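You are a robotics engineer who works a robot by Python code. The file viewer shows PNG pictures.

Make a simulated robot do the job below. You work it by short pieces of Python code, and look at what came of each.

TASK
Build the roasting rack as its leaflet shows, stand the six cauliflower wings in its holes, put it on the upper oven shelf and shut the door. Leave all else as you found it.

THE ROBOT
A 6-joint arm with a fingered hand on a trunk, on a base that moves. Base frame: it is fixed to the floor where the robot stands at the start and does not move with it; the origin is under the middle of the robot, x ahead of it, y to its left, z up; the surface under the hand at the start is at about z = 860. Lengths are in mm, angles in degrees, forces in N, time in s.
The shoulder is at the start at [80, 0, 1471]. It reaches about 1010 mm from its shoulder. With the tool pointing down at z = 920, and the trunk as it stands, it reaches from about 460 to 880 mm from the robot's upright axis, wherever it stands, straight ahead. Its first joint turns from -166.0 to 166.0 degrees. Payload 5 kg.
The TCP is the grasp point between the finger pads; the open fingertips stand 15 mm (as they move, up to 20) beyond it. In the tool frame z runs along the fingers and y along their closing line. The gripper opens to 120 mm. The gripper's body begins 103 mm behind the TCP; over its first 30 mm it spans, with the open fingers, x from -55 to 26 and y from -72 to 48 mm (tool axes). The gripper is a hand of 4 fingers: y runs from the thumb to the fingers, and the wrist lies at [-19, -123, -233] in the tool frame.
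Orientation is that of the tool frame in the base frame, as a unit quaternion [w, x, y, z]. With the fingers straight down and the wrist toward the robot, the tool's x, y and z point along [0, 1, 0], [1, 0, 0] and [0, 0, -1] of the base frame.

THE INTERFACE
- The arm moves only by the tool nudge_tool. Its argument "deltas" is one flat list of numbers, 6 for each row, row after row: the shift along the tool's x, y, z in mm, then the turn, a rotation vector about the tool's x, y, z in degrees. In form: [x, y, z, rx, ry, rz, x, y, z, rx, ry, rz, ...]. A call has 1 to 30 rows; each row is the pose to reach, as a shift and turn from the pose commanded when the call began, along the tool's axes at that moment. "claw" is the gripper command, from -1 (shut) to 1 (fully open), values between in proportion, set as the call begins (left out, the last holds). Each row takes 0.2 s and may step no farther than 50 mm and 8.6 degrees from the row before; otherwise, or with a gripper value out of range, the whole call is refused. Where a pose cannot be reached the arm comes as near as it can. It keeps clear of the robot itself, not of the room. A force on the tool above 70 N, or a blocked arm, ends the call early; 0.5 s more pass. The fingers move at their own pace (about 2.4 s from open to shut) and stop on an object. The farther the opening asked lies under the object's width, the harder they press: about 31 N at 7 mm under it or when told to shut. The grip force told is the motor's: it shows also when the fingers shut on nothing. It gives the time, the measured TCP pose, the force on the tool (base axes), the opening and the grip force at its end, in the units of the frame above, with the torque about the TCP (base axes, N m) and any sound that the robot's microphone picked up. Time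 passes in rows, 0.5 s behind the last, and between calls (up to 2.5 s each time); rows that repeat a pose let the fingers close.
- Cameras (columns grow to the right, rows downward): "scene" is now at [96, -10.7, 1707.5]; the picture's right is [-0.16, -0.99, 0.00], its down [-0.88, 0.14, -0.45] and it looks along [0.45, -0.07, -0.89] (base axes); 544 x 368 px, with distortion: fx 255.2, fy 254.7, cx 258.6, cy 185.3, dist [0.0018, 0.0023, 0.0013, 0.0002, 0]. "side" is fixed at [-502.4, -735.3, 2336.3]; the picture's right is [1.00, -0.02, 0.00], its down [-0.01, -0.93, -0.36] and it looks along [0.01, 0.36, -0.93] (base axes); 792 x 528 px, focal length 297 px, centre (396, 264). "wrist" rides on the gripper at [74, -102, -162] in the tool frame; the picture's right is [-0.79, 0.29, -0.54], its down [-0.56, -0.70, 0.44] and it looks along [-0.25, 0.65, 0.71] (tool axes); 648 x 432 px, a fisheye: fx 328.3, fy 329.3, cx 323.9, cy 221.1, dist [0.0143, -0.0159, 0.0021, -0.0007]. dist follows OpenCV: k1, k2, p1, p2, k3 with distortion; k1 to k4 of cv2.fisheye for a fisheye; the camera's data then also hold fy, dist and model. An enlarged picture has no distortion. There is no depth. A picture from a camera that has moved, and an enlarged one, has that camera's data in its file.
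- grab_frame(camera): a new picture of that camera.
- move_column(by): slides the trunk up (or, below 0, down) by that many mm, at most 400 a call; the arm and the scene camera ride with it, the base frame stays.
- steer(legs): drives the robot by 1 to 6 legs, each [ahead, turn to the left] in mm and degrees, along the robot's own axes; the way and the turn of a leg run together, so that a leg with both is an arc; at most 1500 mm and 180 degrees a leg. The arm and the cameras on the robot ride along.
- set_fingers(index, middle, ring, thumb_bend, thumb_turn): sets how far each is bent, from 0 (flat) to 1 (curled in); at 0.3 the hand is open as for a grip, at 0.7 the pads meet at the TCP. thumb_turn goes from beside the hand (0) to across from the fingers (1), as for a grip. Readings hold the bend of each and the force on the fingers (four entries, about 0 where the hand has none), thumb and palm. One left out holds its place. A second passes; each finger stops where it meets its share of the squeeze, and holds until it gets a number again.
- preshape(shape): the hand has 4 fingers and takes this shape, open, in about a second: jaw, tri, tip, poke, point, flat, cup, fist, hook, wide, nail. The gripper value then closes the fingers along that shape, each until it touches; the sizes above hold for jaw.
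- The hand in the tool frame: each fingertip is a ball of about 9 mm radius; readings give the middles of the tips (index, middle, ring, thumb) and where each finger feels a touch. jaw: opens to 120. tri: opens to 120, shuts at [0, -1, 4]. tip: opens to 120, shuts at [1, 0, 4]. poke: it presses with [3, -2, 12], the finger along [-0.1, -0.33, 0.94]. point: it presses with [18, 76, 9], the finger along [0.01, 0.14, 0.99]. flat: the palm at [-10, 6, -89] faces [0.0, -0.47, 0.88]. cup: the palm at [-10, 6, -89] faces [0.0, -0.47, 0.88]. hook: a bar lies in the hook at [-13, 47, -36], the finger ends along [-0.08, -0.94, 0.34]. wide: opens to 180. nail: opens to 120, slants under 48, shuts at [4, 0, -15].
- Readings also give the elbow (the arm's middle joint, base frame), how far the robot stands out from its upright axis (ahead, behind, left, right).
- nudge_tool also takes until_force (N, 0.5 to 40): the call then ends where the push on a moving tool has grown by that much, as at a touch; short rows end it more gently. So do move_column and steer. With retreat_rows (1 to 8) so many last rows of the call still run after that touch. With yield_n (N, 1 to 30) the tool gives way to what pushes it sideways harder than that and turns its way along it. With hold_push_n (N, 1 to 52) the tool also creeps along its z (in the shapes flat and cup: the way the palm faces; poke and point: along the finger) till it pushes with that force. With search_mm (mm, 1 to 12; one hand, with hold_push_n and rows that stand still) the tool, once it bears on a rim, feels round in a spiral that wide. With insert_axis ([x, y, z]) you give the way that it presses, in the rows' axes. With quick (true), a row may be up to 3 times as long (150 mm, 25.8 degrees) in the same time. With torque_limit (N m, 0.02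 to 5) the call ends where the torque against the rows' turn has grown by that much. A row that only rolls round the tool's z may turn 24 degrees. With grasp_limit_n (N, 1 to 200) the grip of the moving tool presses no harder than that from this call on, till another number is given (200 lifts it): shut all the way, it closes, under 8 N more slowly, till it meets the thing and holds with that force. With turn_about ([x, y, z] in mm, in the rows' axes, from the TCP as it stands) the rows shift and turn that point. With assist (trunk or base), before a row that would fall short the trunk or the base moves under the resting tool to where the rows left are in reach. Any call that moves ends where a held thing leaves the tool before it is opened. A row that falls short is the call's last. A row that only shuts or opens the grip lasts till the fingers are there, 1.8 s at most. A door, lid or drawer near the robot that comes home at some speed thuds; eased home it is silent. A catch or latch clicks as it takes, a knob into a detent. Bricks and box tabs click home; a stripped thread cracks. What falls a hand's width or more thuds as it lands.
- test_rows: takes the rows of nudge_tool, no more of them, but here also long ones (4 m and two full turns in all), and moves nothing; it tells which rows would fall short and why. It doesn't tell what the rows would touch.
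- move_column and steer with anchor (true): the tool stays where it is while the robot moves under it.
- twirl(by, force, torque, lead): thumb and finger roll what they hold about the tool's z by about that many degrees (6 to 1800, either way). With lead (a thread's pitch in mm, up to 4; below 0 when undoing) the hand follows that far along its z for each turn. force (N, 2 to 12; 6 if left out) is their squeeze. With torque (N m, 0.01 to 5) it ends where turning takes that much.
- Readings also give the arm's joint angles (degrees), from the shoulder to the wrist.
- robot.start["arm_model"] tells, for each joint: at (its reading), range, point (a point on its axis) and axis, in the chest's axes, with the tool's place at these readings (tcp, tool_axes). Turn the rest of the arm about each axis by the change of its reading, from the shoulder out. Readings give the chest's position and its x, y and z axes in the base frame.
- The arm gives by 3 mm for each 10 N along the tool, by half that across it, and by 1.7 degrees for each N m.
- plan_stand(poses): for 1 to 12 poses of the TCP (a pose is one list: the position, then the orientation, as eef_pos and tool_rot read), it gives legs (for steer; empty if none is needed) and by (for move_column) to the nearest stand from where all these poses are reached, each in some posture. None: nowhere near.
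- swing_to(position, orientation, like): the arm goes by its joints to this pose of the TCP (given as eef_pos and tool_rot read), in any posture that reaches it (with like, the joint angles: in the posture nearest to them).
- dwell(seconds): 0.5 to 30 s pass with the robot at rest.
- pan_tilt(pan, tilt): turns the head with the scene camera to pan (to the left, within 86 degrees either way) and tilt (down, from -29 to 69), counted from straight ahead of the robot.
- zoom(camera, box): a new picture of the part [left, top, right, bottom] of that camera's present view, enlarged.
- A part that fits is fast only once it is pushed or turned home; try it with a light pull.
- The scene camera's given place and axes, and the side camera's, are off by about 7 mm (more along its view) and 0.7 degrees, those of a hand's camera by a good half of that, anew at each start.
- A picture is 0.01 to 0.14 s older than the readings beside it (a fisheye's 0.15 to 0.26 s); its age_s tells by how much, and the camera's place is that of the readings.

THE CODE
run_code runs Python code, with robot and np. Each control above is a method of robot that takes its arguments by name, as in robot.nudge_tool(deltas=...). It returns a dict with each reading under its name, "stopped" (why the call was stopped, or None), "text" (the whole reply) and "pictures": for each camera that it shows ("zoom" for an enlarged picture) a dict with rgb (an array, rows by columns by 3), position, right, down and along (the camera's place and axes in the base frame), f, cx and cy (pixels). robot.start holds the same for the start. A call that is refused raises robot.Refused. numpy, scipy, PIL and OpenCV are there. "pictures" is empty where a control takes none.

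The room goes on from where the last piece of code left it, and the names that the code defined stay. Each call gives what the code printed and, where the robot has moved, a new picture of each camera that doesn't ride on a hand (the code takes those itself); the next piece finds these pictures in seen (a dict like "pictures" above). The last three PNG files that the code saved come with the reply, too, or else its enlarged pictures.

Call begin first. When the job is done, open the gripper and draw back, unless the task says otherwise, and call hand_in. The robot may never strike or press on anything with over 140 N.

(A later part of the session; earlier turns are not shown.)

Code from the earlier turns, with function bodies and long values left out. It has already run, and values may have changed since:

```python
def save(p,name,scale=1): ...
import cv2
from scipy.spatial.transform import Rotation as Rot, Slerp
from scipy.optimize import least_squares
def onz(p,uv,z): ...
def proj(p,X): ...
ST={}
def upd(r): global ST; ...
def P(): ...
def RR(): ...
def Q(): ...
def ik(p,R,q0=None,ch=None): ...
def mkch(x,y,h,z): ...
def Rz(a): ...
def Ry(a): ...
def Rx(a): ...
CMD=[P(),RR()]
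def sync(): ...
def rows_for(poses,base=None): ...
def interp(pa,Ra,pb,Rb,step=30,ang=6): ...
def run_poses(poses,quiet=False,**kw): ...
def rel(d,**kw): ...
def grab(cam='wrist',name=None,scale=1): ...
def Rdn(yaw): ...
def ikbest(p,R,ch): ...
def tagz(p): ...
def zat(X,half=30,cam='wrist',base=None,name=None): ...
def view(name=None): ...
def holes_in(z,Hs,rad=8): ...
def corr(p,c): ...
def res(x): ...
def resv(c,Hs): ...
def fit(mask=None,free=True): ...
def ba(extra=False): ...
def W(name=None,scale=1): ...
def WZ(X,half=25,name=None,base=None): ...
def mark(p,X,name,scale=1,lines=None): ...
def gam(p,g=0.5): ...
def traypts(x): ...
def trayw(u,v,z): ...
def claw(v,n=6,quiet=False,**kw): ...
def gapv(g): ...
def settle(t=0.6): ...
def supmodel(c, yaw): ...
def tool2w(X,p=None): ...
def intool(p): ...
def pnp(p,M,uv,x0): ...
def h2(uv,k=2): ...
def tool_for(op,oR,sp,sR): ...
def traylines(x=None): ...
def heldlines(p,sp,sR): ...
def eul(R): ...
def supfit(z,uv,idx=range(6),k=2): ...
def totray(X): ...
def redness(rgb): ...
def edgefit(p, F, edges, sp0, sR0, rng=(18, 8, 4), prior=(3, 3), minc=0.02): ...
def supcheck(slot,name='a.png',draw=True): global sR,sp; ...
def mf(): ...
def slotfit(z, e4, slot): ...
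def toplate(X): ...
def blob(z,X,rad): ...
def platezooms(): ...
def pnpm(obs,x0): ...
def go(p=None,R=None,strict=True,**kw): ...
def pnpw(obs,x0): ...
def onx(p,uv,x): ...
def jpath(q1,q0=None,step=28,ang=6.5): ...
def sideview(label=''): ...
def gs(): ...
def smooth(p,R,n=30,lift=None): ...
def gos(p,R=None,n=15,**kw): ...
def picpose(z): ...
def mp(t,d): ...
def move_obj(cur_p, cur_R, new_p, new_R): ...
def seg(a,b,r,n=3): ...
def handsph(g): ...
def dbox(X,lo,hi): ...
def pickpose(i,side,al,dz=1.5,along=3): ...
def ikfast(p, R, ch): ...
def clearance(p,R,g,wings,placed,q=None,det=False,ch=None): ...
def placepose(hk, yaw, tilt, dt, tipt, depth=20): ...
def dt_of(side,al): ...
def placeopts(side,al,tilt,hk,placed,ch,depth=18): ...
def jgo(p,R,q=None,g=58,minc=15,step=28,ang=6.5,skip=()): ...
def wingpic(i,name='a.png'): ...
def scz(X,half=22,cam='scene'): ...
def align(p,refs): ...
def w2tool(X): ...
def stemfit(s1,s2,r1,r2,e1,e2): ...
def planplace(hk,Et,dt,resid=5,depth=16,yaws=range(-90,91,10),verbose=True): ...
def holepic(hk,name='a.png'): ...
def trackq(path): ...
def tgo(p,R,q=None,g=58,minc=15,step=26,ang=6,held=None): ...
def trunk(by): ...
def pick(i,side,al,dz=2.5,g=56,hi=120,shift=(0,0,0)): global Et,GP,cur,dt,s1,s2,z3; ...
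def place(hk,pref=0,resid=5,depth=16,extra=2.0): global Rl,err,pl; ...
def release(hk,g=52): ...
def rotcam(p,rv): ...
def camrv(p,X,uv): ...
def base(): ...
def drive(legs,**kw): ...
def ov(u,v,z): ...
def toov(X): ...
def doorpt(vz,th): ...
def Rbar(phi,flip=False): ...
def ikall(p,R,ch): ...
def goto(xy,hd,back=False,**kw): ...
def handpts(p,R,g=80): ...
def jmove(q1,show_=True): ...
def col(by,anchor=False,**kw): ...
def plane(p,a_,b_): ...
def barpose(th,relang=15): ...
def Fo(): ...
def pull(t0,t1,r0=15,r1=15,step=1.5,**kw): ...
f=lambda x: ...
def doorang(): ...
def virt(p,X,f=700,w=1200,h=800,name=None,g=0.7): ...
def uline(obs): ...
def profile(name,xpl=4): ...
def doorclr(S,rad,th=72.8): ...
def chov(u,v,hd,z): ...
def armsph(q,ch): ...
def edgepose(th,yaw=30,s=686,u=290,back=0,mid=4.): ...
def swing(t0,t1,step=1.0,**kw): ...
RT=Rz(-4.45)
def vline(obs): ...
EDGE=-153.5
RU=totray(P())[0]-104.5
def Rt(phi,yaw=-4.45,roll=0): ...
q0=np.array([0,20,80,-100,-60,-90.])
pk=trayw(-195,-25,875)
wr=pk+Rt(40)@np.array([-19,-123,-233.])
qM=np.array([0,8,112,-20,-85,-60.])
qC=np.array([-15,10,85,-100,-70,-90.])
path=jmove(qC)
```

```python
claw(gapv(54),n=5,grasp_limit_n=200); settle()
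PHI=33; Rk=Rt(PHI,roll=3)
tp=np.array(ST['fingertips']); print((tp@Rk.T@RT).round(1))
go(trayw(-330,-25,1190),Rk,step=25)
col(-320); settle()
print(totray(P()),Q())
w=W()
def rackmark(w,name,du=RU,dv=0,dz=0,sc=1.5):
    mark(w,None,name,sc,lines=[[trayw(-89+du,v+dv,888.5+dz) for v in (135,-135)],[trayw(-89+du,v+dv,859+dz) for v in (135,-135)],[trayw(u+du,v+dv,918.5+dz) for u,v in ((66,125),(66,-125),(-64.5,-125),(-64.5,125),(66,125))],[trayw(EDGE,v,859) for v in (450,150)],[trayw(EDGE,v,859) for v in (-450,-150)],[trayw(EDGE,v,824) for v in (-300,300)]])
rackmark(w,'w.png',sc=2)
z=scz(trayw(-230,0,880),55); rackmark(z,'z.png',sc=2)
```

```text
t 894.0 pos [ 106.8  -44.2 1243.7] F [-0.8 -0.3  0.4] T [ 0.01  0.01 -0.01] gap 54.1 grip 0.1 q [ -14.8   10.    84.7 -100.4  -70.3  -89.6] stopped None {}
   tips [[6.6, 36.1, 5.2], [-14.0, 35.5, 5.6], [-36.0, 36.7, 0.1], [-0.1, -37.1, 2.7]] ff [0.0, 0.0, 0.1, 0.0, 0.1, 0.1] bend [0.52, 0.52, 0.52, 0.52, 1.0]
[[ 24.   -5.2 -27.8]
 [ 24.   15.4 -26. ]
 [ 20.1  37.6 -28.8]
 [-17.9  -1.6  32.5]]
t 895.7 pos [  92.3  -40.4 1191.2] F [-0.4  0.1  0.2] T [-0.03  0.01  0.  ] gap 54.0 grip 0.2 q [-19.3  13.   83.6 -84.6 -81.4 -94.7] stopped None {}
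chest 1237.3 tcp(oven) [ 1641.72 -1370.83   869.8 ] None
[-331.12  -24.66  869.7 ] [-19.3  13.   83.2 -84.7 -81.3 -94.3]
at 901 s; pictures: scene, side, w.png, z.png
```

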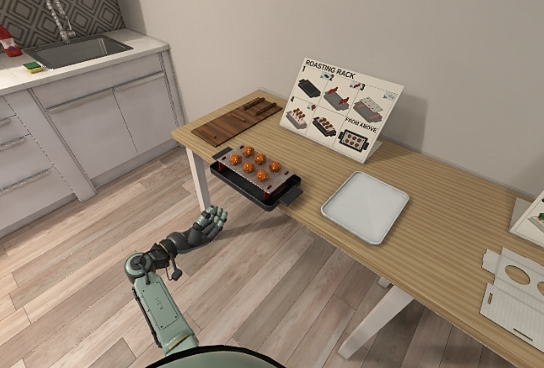

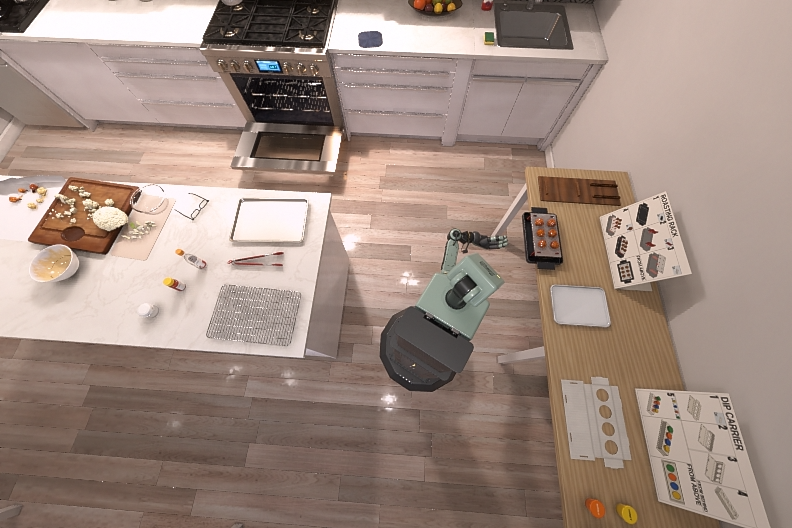

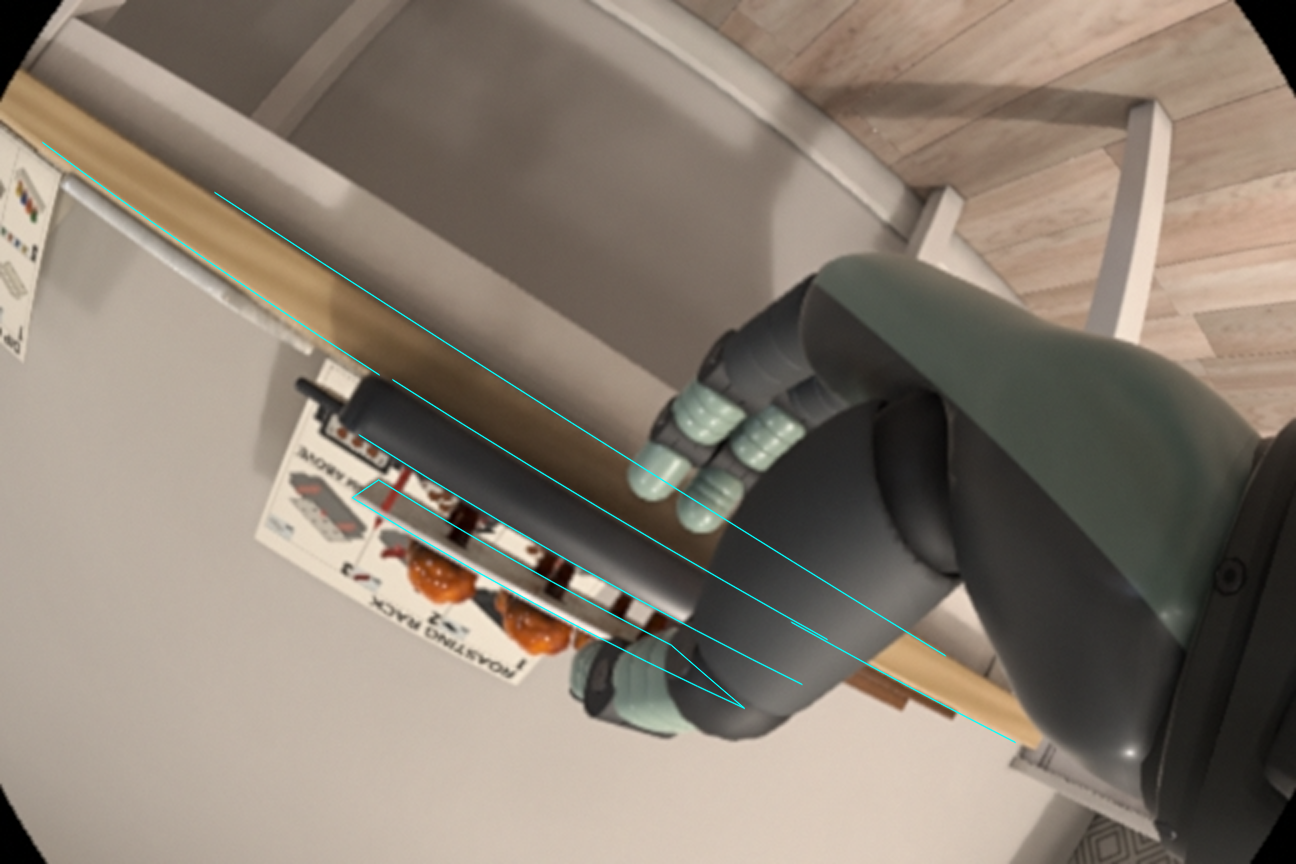

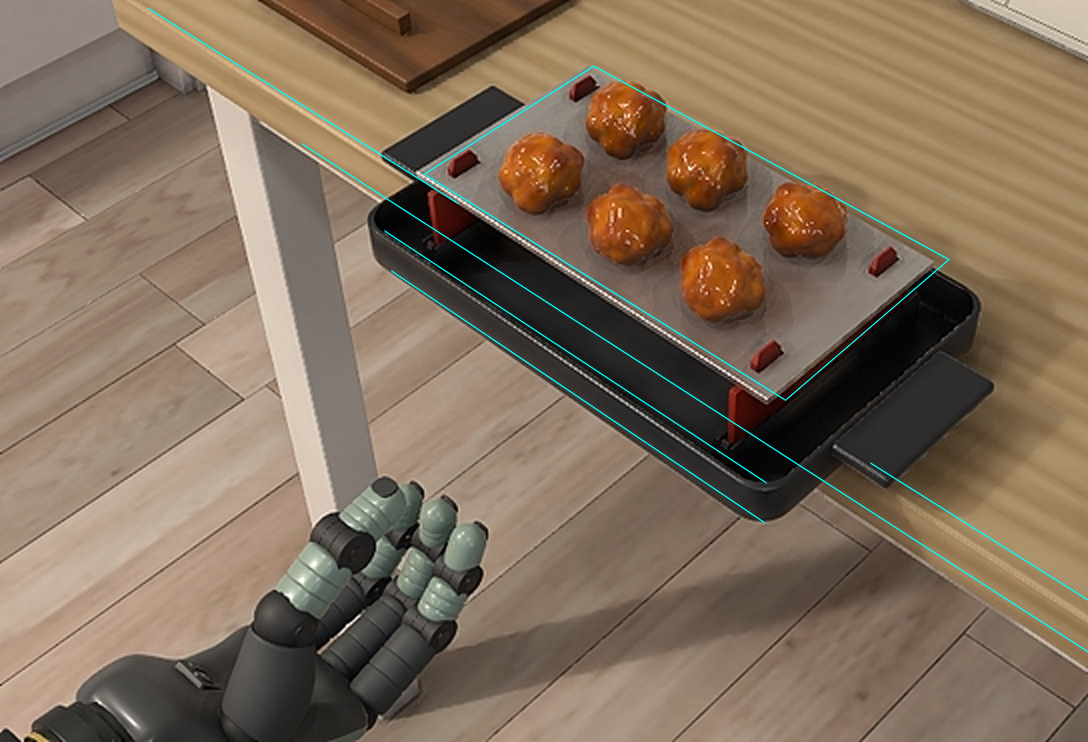

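```python
def gocorr(p,R,**kw):
    go(p,R,quiet=True,**kw); settle(0.5); d=np.array(p)-P()
    if np.linalg.norm(d)>1.0 and np.linalg.norm(d)<8: go(CMD[0]+d,R,quiet=True); settle(0.5)
gocorr(trayw(-262,-25,873),Rk,step=15); print(totray(P()), eul(Rk.T@RR()))
w=W(); z=WZ([trayw(-215,-25,830),trayw(-215,-25,930)],25,base=w); rackmark(z,'z.png')
r=rel(RT@np.array([40,0,0]),step=8,until_force=1.5); settle(); gs(); print(totray(P()),mf()@RT)
w=W(); z=WZ([trayw(-215,-25,830),trayw(-215,-25,930)],25,base=w); rackmark(z,'z2.png')
```

```text
[-262.73  -24.45  873.5 ] [ 0.16 -0.18  0.05]
t 906.5 pos [200.9 -47.1 873.8] F [0.2 0.5 0.1] T [ 0.03 -0.02  0.02] gap 54.0 grip 0.0 q [ -7.   17.3  77.4 -84.  -68.4 -93.6] stopped None {}
   touch None ff [0.0, 0.1, 0.0, 0.0, 0.0] gap 54.0
[-222.15  -22.59  873.8 ] [-0.05 -0.29 -0.23]
at 907 s; pictures: scene, side, z.png, z2.png
```

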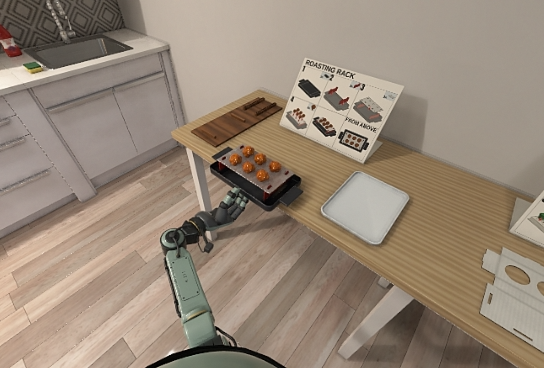

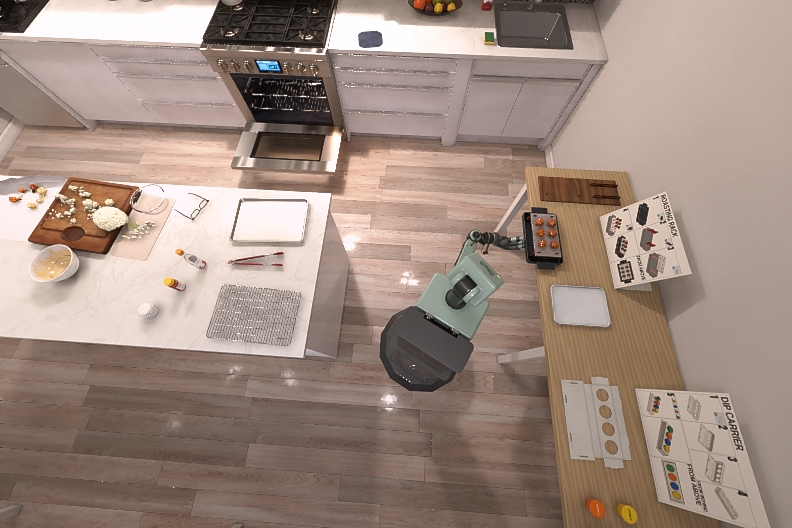

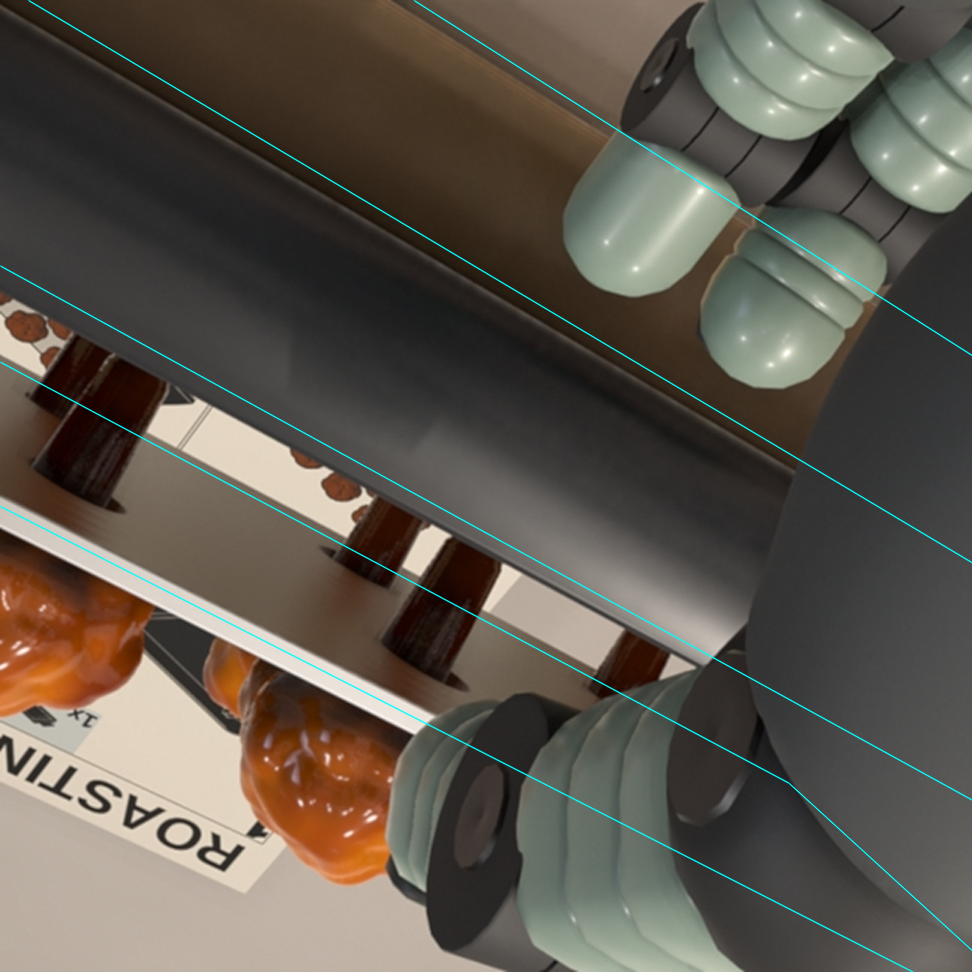

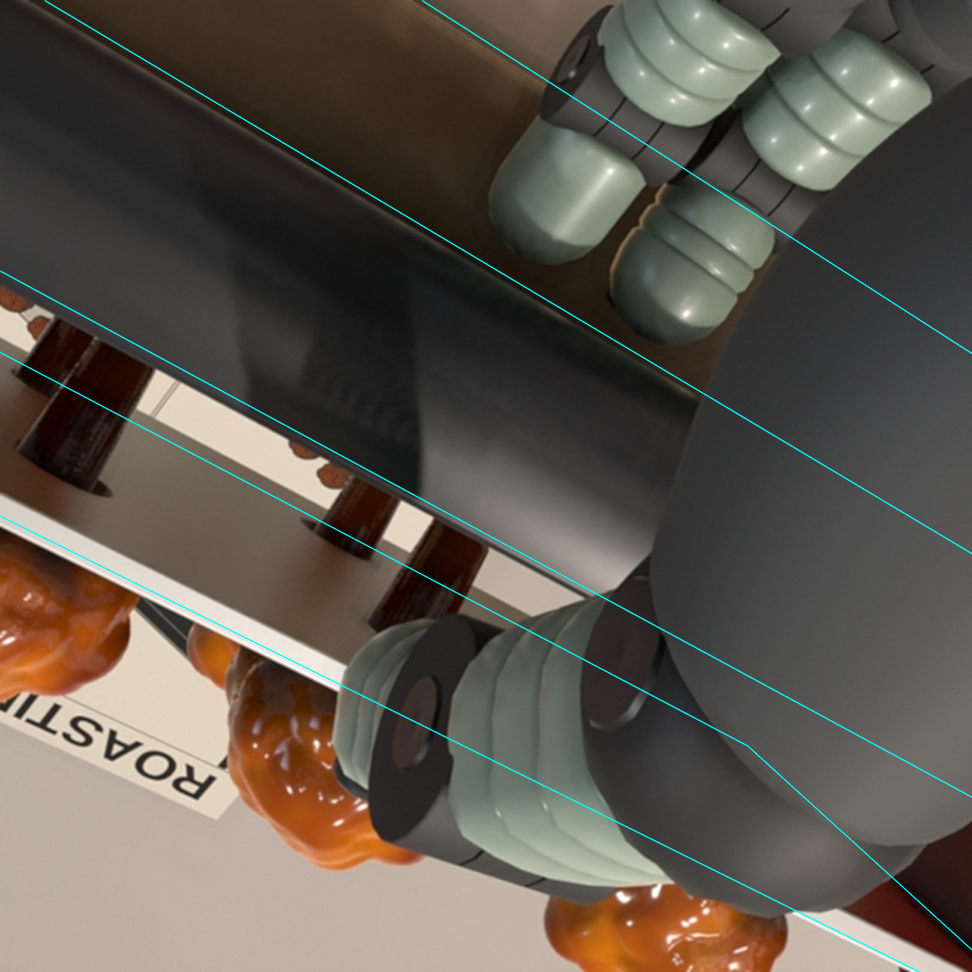

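```python
r=rel(RT@np.array([18,-2,0.5]),step=5,until_force=1.5); settle(); gs(); print(totray(P()),mf()@RT)
if not r['stopped']:
    r=rel(RT@np.array([-191-totray(P())[0],0,0]),step=3,until_force=1.2); settle(); gs(); print(totray(P()),mf()@RT)
z=scz(trayw(-200,-20,880),25); save(z,'z.png',2)
w=W(); z=WZ([trayw(-215,-25,830),trayw(-215,-25,930)],25,base=w); rackmark(z,'z2.png')
```

```text
t 908.3 pos [217.3 -50.7 873.8] F [-0.3 -0.6 -0.4] T [-0.03  0.01 -0.05] gap 54.0 grip 0.1 q [ -4.9  18.   76.5 -83.9 -66.4 -93.5] stopped None {}
   touch None ff [0.0, 0.1, 0.0, 0.1, 0.0] gap 54.0
[-205.72  -25.03  873.8 ] [ 0.09  0.01 -0.01]
t 910.3 pos [230.7 -53.5 872. ] F [-0.3  0.4  0.2] T [-0.02  0.   -0.01] gap 54.0 grip 0.1 q [ -3.5  18.8  74.9 -84.  -64.9 -92.9] stopped None {}
   touch None ff [0.0, 0.0, 0.1, 0.0, 0.0] gap 54.0
[-192.17  -26.38  872.  ] [-0.1   0.53  0.23]
at 911 s; pictures: scene, side, z.png, z2.png
```

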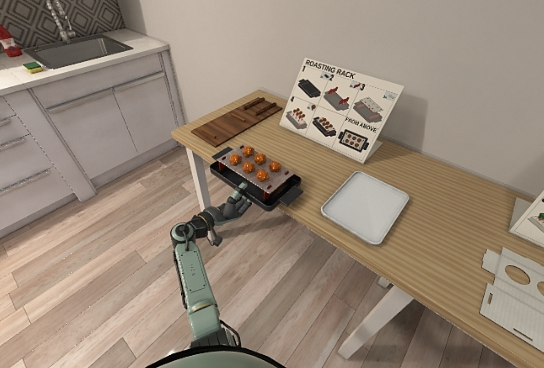

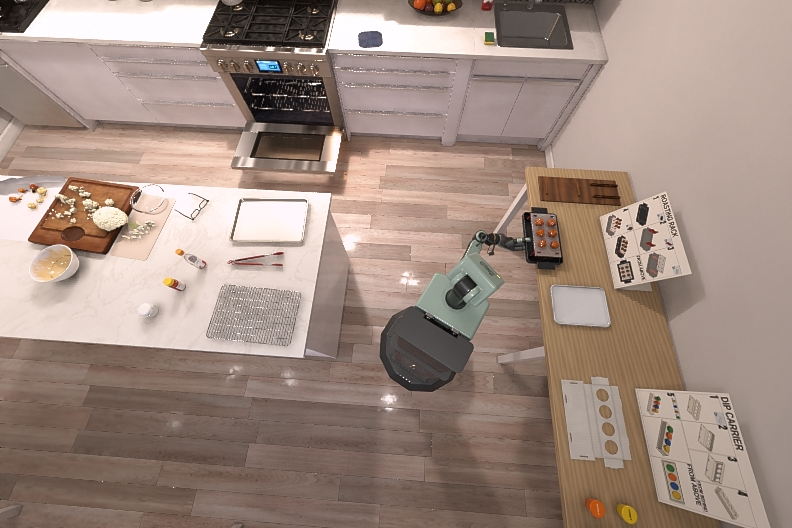

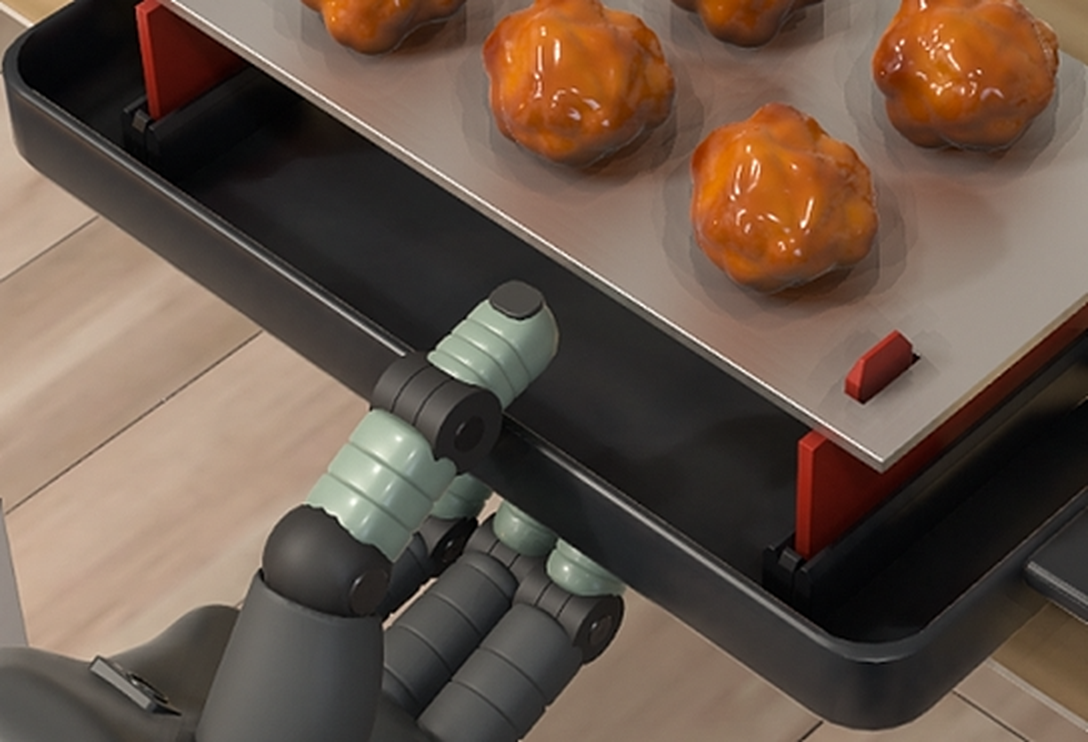

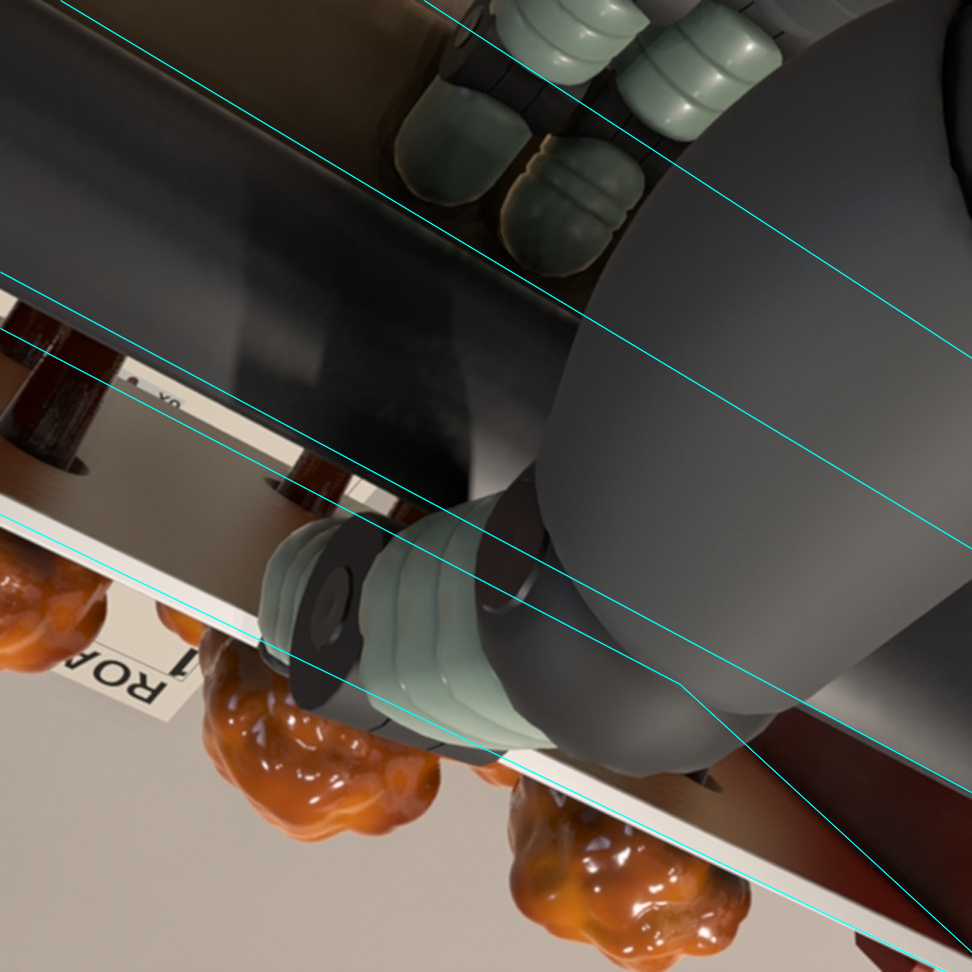

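```python
def st():
    settle(0.6); m=mf()@RT; T=np.array(ST['wrist_torque'])@RT
    print('t',ST['t'],'tcp',totray(P()),'F',m,'T',T,'ori',eul(RR()@CMD[1].T)@RT); gs(); print('   tips',ST['fingertips'],'grip',ST['grip_force'])
rel(RT@np.array([2.0,1,1.8]),quiet=True); st()
claw(gapv(46),n=5,quiet=True); st()
```

```text
t 912.0 tcp [-189.09  -24.73  874.9 ] F [-0.05  0.21  0.18] T [ 0.03  0.   -0.01] ori [-0.05 -0.17  0.17]
   touch None ff [0.0, 0.0, 0.1, 0.0, 0.0] gap 54.0
   tips [[6.6, 36.1, 5.2], [-14.0, 35.5, 5.6], [-36.0, 36.7, 0.1], [-0.1, -37.1, 2.7]] grip 0.0
t 914.2 tcp [-189.19  -24.74  874.8 ] F [-0.2   0.27  0.  ] T [ 0.01  0.01 -0.05] ori [-0.05 -0.17  0.17]
   touch None ff [0.0, 0.2, 0.0, 0.0, 0.0] gap 46.4
   tips [[7.6, 32.2, 4.1], [-14.5, 31.2, 4.8], [-36.2, 32.6, 0.0], [-0.7, -33.0, 4.1]] grip 0.1
at 914 s; pictures: scene, side
```

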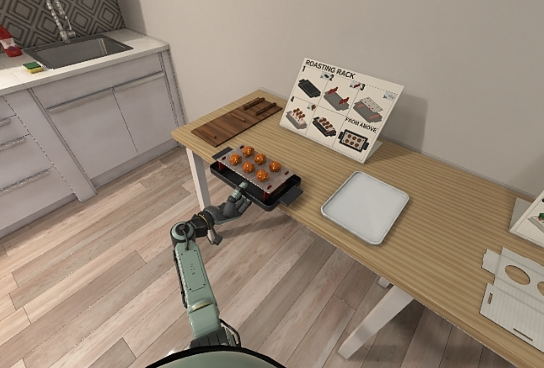

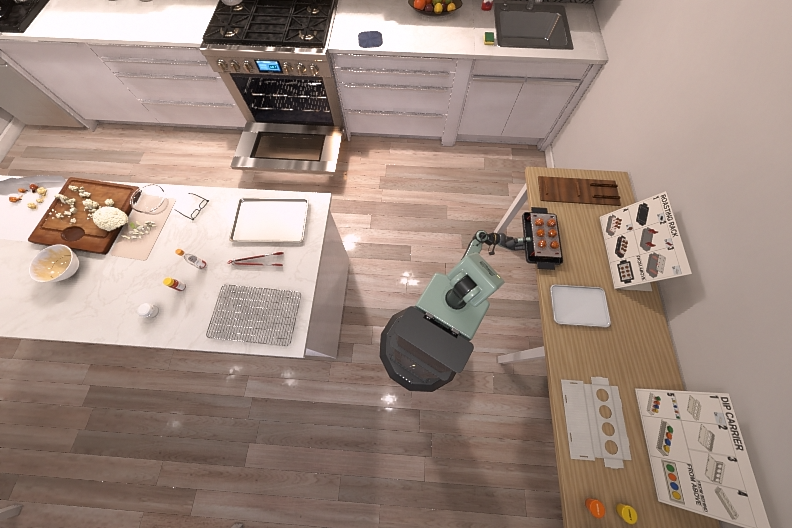

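```python
rel(RT@np.array([2.5,0,-0.5]),quiet=True); st()
claw(gapv(41),n=5,quiet=True); st()
z=scz(trayw(-200,-20,880),25); save(z,'z.png',2)
```

```text
t 915.3 tcp [-187.54  -25.31  873.4 ] F [-0.27  0.02  0.3 ] T [-0.01  0.01  0.03] ori [-0.05 -0.17  0.17]
   touch None ff [0.0, 0.0, 0.0, 0.1, 0.3] gap 46.4
   tips [[7.6, 32.2, 4.1], [-14.5, 31.2, 4.8], [-36.2, 32.6, 0.0], [-0.7, -33.0, 4.1]] grip 0.2
t 917.6 tcp [-187.84  -25.34  873.4 ] F [-2.06 -0.3   1.92] T [-0.07  0.11  0.01] ori [-0.1   0.08  0.29]
   touch [None, [-15.8, 23.6, 11.0], [-35.6, 21.0, 3.7], [0.4, -30.5, -18.4]] ff [0.2, 1.1, 1.0, 0.0, 4.2] gap 42.8
   tips [[7.5, 29.1, 4.8], [-13.9, 30.1, 5.1], [-36.7, 27.9, 0.3], [-0.3, -30.7, 3.2]] grip 7.0
at 918 s; pictures: scene, side, z.png
```

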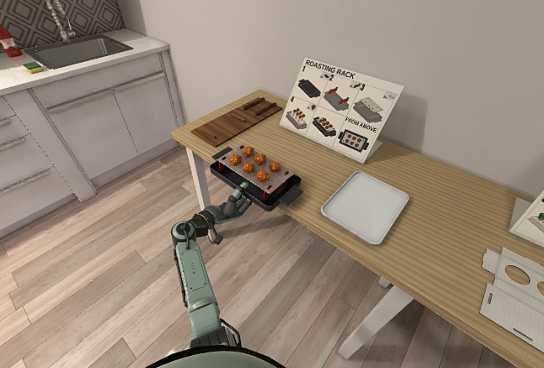

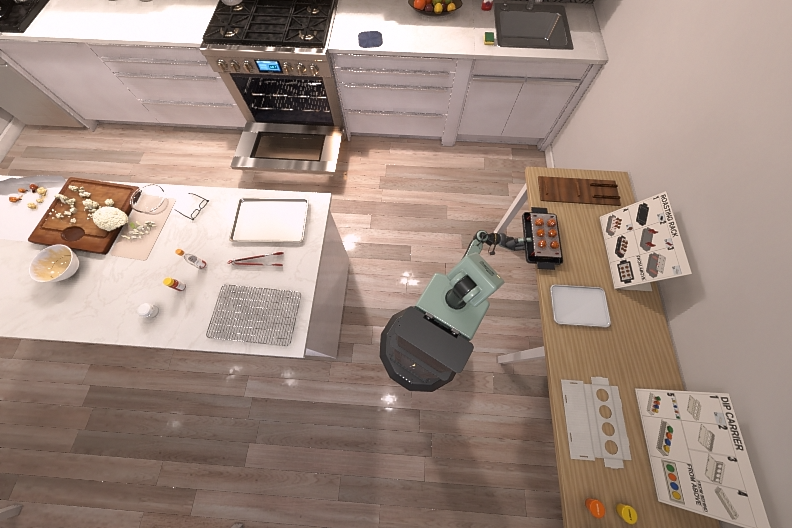

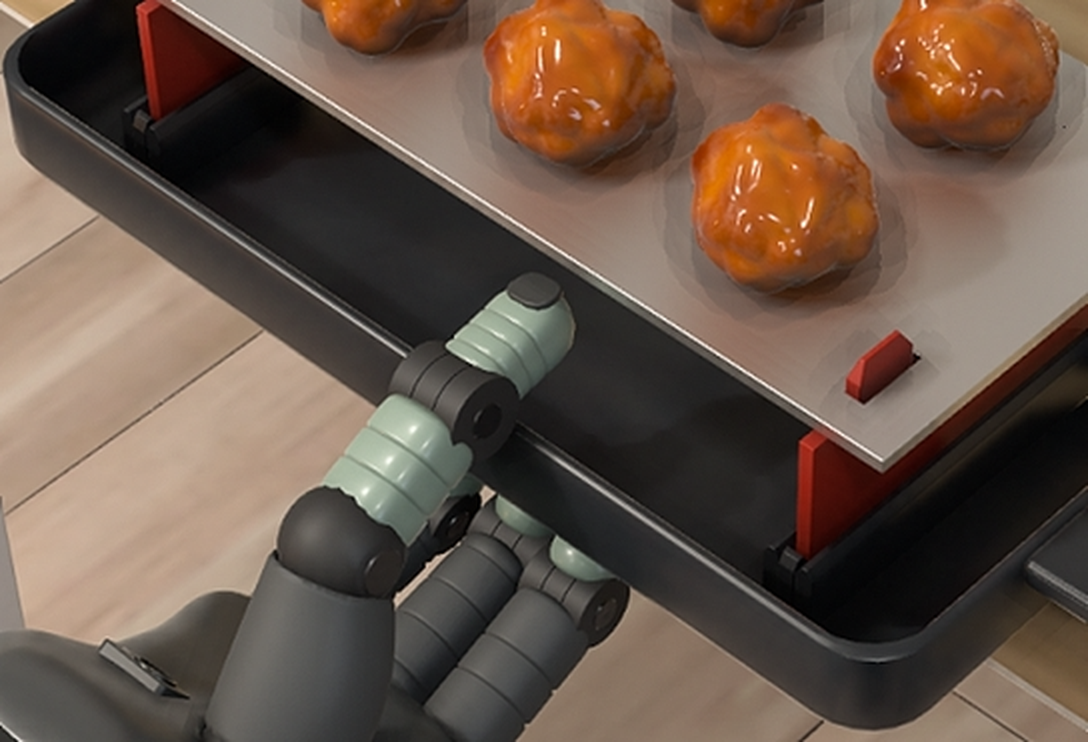

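```python
def redblobs(z):
    im=z['rgb'].astype(int); r_,g_,b_=im[...,0],im[...,1],im[...,2]
    m=((r_>55)&(r_>2.0*g_)&(np.abs(g_-b_)<0.17*r_)).astype(np.uint8)
    m=cv2.morphologyEx(m,cv2.MORPH_OPEN,np.ones((2,2),np.uint8))
    n,lab,stt,cen=cv2.connectedComponentsWithStats(m); return [(cen[i],stt[i,4]) for i in range(1,n) if stt[i,4]>12],m
RC0=trayw(RU,0,900)
z0=scz(RC0,40); bl,m=redblobs(z0)
print([(c.round(1).tolist(),int(a)) for c,a in bl])
TABS=np.array([trayw(RU+su*46,sv*108,923) for su in (-1,1) for sv in (-1,1)])
print(proj(z0,TABS))
im=z0['rgb'].copy(); im[m>0]=(0,255,0); save(im,'z.png',2)
```

```text
[([205.8, 79.4], 104), ([123.0, 131.2], 138), ([109.6, 167.3], 427), ([412.8, 199.1], 158), ([332.6, 264.0], 206), ([313.7, 301.7], 433)]
[[343.3  262.56]
 [128.74 131.54]
 [423.14 195.71]
 [211.04  78.38]]
at 918 s; pictures: z.png
```

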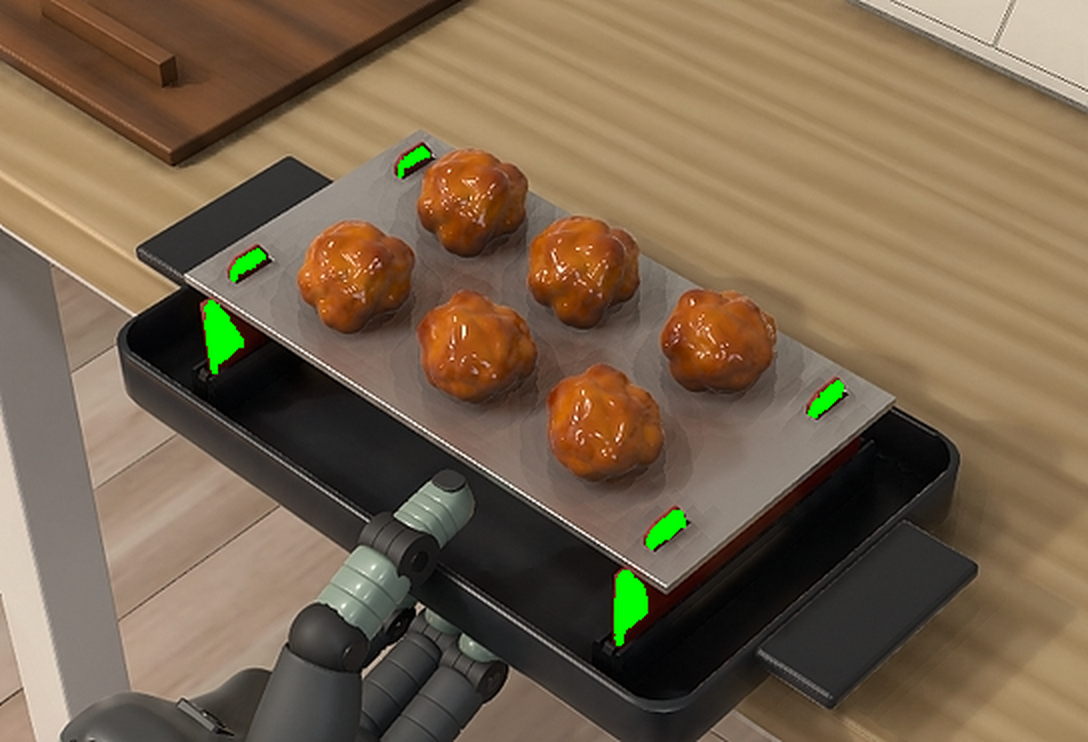

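```python
c0=np.array([[332.6,264.0],[123.0,131.2],[412.8,199.1],[205.8,79.4]])
MW=np.array([onz(z0,c,923) for c in c0]); MC=MW.mean(0); MP=(MW-MC)@RT
TRK=dict(c=MC.copy(),R=RT.copy(),tcp=P().copy(),Rt=RR().copy())
def track(name=None,half=40):
    dR=RR()@TRK['Rt'].T; c=P()+dR@(TRK['c']-TRK['tcp']); R=dR@TRK['R']
    z=scz(c-[0,0,20],half); bl,m=redblobs(z); pr=proj(z,c+MP@R.T)
    cs=np.array([b[0] for b in bl]); obs=np.array([cs[np.argmin(np.linalg.norm(cs-p_,axis=1))] for p_ in pr])
    if name: save(z,name,2)
    def f(x): return (proj(z,c+x[:3]+MP@(Rot.from_rotvec(x[3:]/100).as_matrix()@R).T)-obs).ravel()
    s=least_squares(f,np.zeros(6)); c=c+s.x[:3]; R=Rot.from_rotvec(s.x[3:]/100).as_matrix()@R
    err=np.abs(s.fun).max()
    if err<2.5: TRK.update(c=c,R=R,tcp=P().copy(),Rt=RR().copy())
    pitch=np.degrees(np.arcsin(R[2,0])); roll=np.degrees(np.arcsin(R[2,1])); yaw=np.degrees(np.arctan2(R[1,0],R[0,0]))
    print('   rack: shift',(c-MC)@RT,'far-edge-up %.1f left-up %.1f yaw %.1f err %.1f'%(pitch,roll,yaw,err),'in tool',RR().T@(c-P()))
    return pitch,roll
track()
for i in range(3):
    gos(CMD[0]+[0,0,3.],n=4,quiet=True); st(); track('z.png')
```

```text
rack: shift [-1.55 -1.39  1.93] far-edge-up 0.2 left-up -0.3 yaw -4.6 err 0.1 in tool [-29.75 -13.35  71.56]
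t 919.5 tcp [-188.12  -24.26  874.5 ] F [-2.5  -1.55 -3.83] T [-0.13  0.14  0.02] ori [-0.35  0.18  0.34]
   touch [None, [-18.4, 26.2, 12.7], [-35.7, 21.6, 3.9], [0.5, -30.6, -18.3]] ff [0.2, 3.0, 2.1, 0.0, 1.5] gap 41.7
   tips [[7.9, 30.1, 5.0], [-14.5, 30.3, 5.1], [-36.7, 27.9, 0.3], [0.0, -31.5, 4.0]] grip 2.5
   rack: shift [-0.23 -0.28  0.37] far-edge-up 0.1 left-up -0.0 yaw -4.5 err 0.0 in tool [-29.39 -10.46  71.52]
t 921.4 tcp [-188.59  -24.69  876.  ] F [-1.93 -1.16 -8.19] T [-0.21  0.25  0.02] ori [-0.51  0.53  0.42]
   touch [[8.3, 23.5, 9.0], [-19.1, 29.2, 12.1], [-35.8, 24.2, 4.1], [1.1, -29.0, -19.1]] ff [2.4, 6.0, 2.7, 0.0, 2.2] gap 43.0
   tips [[8.5, 30.0, 3.9], [-13.3, 31.8, 5.6], [-35.8, 28.5, 0.4], [-0.1, -28.2, 2.8]] grip 5.0
   rack: shift [-0.86 -0.78  1.01] far-edge-up 0.1 left-up -0.1 yaw -4.5 err 0.0 in tool [-29.09 -10.33  70.93]
t 922.9 tcp [-188.2   -21.96  879.9 ] F [ -0.93  -0.03 -13.33] T [-0.23  0.43  0.01] ori [-0.55  0.71  0.36]
   touch [[8.1, 25.4, 7.5], [-18.7, 30.1, 13.5], [-36.4, 24.4, 3.8], [-0.1, -27.2, -18.3]] ff [3.7, 8.6, 2.6, 0.1, 1.8] gap 43.5
   tips [[8.7, 32.0, 4.1], [-12.9, 33.2, 4.5], [-35.3, 31.2, -0.1], [0.2, -27.2, 2.4]] grip 4.9
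   rack: shift [1.74 0.08 2.83] far-edge-up -1.0 left-up -0.2 yaw -5.0 err 0.1 in tool [-27.15  -7.72  71.67]
at 923 s; pictures: scene, side, z.png
```

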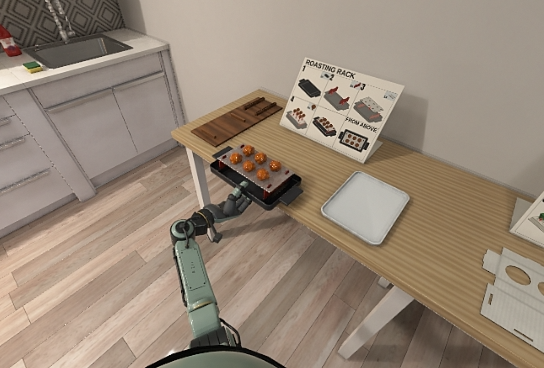

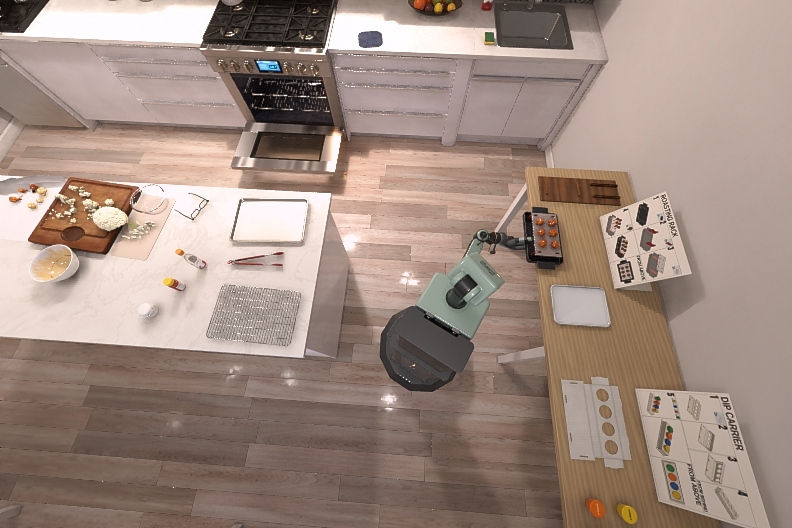

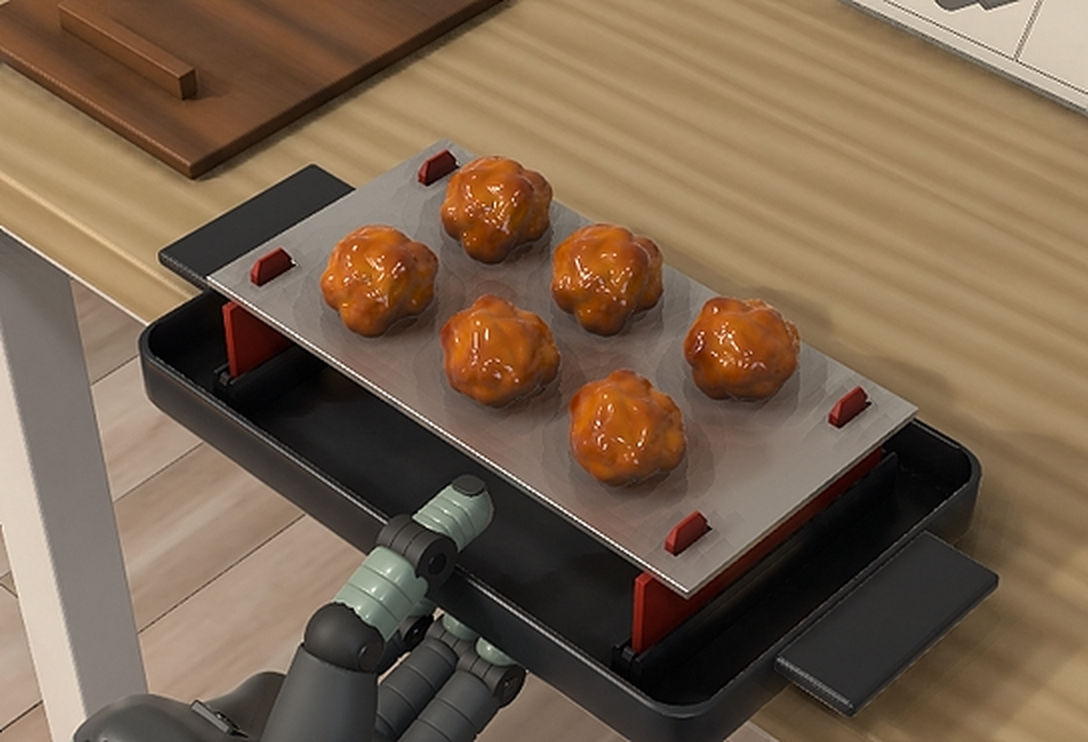

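```python
claw(gapv(37),n=5,quiet=True); st(); track('z.png')
gos(CMD[0]+[0,0,3.],n=4,quiet=True); st(); track('z.png')
```

```text
t 924.7 tcp [-188.2   -21.96  880.1 ] F [ -1.32  -0.03 -12.42] T [-0.23  0.4   0.02] ori [-0.44  0.54  0.21]
   touch [[8.4, 25.2, 7.5], [-18.6, 30.2, 14.9], [-36.1, 25.1, 3.6], [-0.3, -27.2, -17.7]] ff [3.6, 8.1, 2.4, 0.0, 1.6] gap 43.2
   tips [[8.7, 32.0, 4.1], [-12.9, 33.2, 4.5], [-35.3, 31.2, -0.1], [-0.1, -28.0, 3.6]] grip 5.2
   rack: shift [ 0.85 -1.23  5.02] far-edge-up -0.4 left-up -0.3 yaw -5.4 err 0.8 in tool [-26.16  -9.7   71.96]
t 926.3 tcp [-186.31  -23.11  882.8 ] F [ -1.41   0.26 -12.62] T [-0.26  0.46 -0.01] ori [-0.41  0.72  0.28]
   touch [[8.6, 26.4, 9.4], [-18.8, 31.0, 13.7], [-36.3, 25.8, 4.4], [-0.3, -28.2, -17.6]] ff [4.1, 8.2, 2.8, 0.0, 2.0] gap 42.2
   tips [[7.9, 32.4, 4.7], [-14.6, 33.3, 5.2], [-35.6, 30.8, 0.0], [-0.1, -28.0, 3.6]] grip 5.4
   rack: shift [ 3.24 -1.6   6.37] far-edge-up -1.6 left-up -0.3 yaw -5.0 err 0.5 in tool [-26.84  -8.47  71.62]
at 926 s; pictures: scene, side, z.png
```

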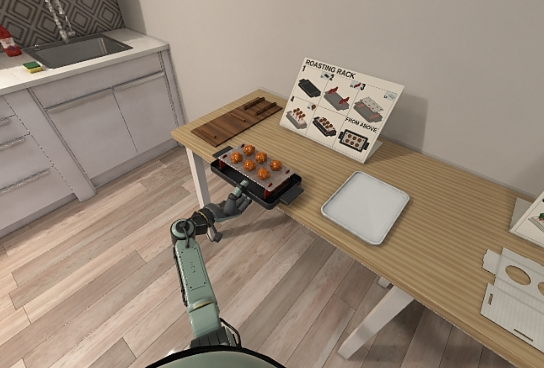

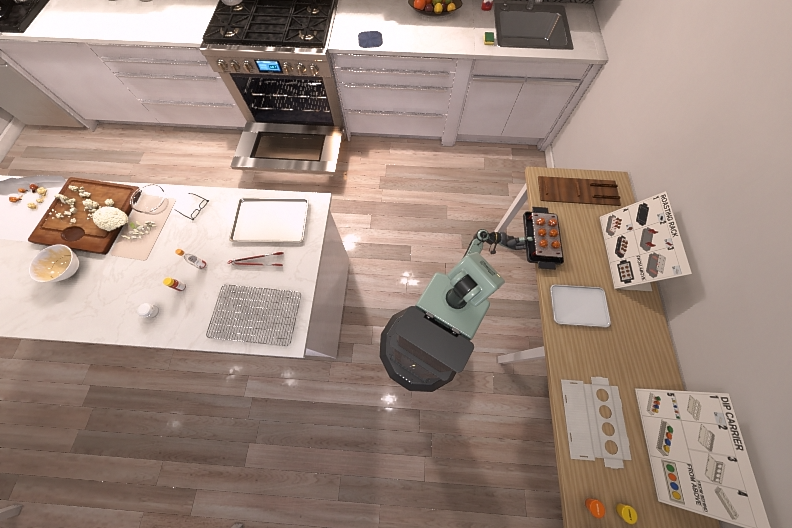

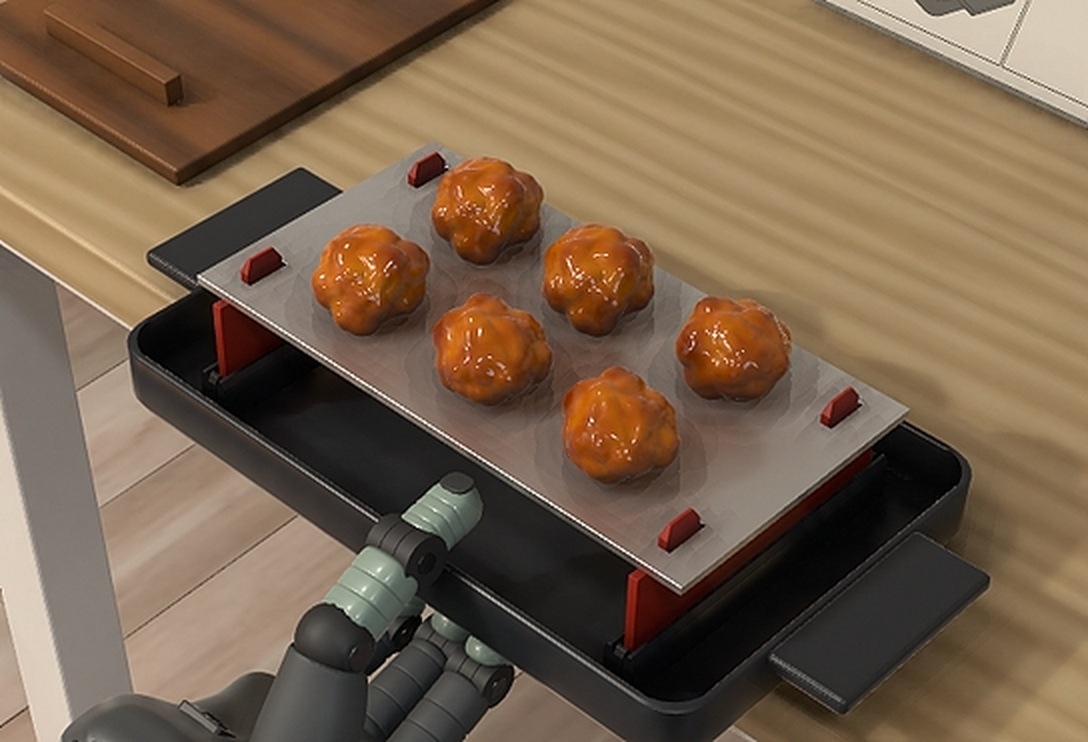

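```python
print(ST['text'])
def pitchby(a,dz=0,roll=0,n=5,piv=(-14,27,10)):
    pv=CMD[0]+CMD[1]@np.array(piv,float); dR=RT@Ry(-a)@Rx(roll)@RT.T
    return gos(pv+dR@(CMD[0]-pv)+[0,0,dz],dR@CMD[1],n=n,quiet=True)
for i in range(2):
    pitchby(2.5); st(); track('z.png')
```

```text
t: 926.3
eef_pos: [236.5, -50.4, 882.8]
tool_rot: [-0.604, 0.314, -0.367, 0.634]
ft_force: [-0.6, 0.0, -11.9]
mean force: [-1.39, 0.37, -12.62]
wrist_torque: [-0.22, 0.48, -0.01]
finger_gap: 42.2
grip_force: 5.4
shape: jaw
bend: [0.55, 0.53, 0.56, 0.58, 1.0]
finger forces: [4.1, 8.2, 2.8, 0.0, 2.0, 0.1]
fingertips: [[7.9, 32.4, 4.7], [-14.6, 33.3, 5.2], [-35.6, 30.8, 0.0], [-0.1, -28.0, 3.6]]
touch: [[8.6, 26.4, 9.4], [-18.8, 31.0, 13.7], [-36.3, 25.8, 4.4], [-0.3, -28.2, -17.6]]
joint angles: [-3.2, 19.2, 0.0, 76.8, -82.0, -65.0, -96.2]
elbow: [-197.8, -307.5, 866.2]
trunk travel left (down, up): [-515.0, 325.0]
robot x, y, heading: [-324.7, -526.2, 57.0]
stands out: [757.0, 296.0, 338.0, 338.0]
chest position: [-322.0, -522.7, 1238.8]
chest axes: [[0.5444, 0.8389, -0.0014], [-0.8389, 0.5444, 0.0004], [0.0011, 0.001, 1.0]]
head pan, tilt: [-19.9, 45.1]
t 928.1 tcp [-187.41  -23.1   880.6 ] F [ -0.22   0.6  -13.43] T [-0.23  0.5   0.02] ori [-0.36  0.94  0.32]
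   touch [[7.9, 26.4, 9.0], [-19.0, 33.2, 13.4], [-38.3, 26.1, 6.0], [0.4, -28.4, -15.2]] ff [5.0, 9.0, 2.9, 0.0, 2.5] gap 43.3
   tips [[7.9, 32.4, 4.7], [-14.2, 34.9, 4.7], [-36.8, 32.0, 0.8], [-1.2, -28.7, 3.2]] grip 5.0
   rack: shift [ 2.45 -1.88  5.69] far-edge-up -1.0 left-up -0.3 yaw -5.1 err 0.4 in tool [-26.5   -6.63  73.08]
t 930.0 tcp [-189.15  -23.94  879.3 ] F [ -3.89  -0.12 -13.25] T [-0.37  0.83  0.01] ori [-0.46  1.22  0.26]
   touch [[7.4, 26.3, 9.8], [-19.2, 33.2, 14.9], [-37.7, 27.7, 6.9], [0.0, -28.2, -13.1]] ff [4.4, 16.9, 2.4, 0.1, 4.8] gap 44.5
   tips [[7.9, 32.4, 4.7], [-14.2, 34.9, 4.7], [-36.0, 31.2, 0.0], [-1.2, -29.8, 3.2]] grip 4.9
   rack: shift [ 2.75 -0.78  3.88] far-edge-up -0.6 left-up -0.2 yaw -5.1 err 0.6 in tool [-28.26  -2.12  74.62]
at 930 s; pictures: scene, side, z.png
```

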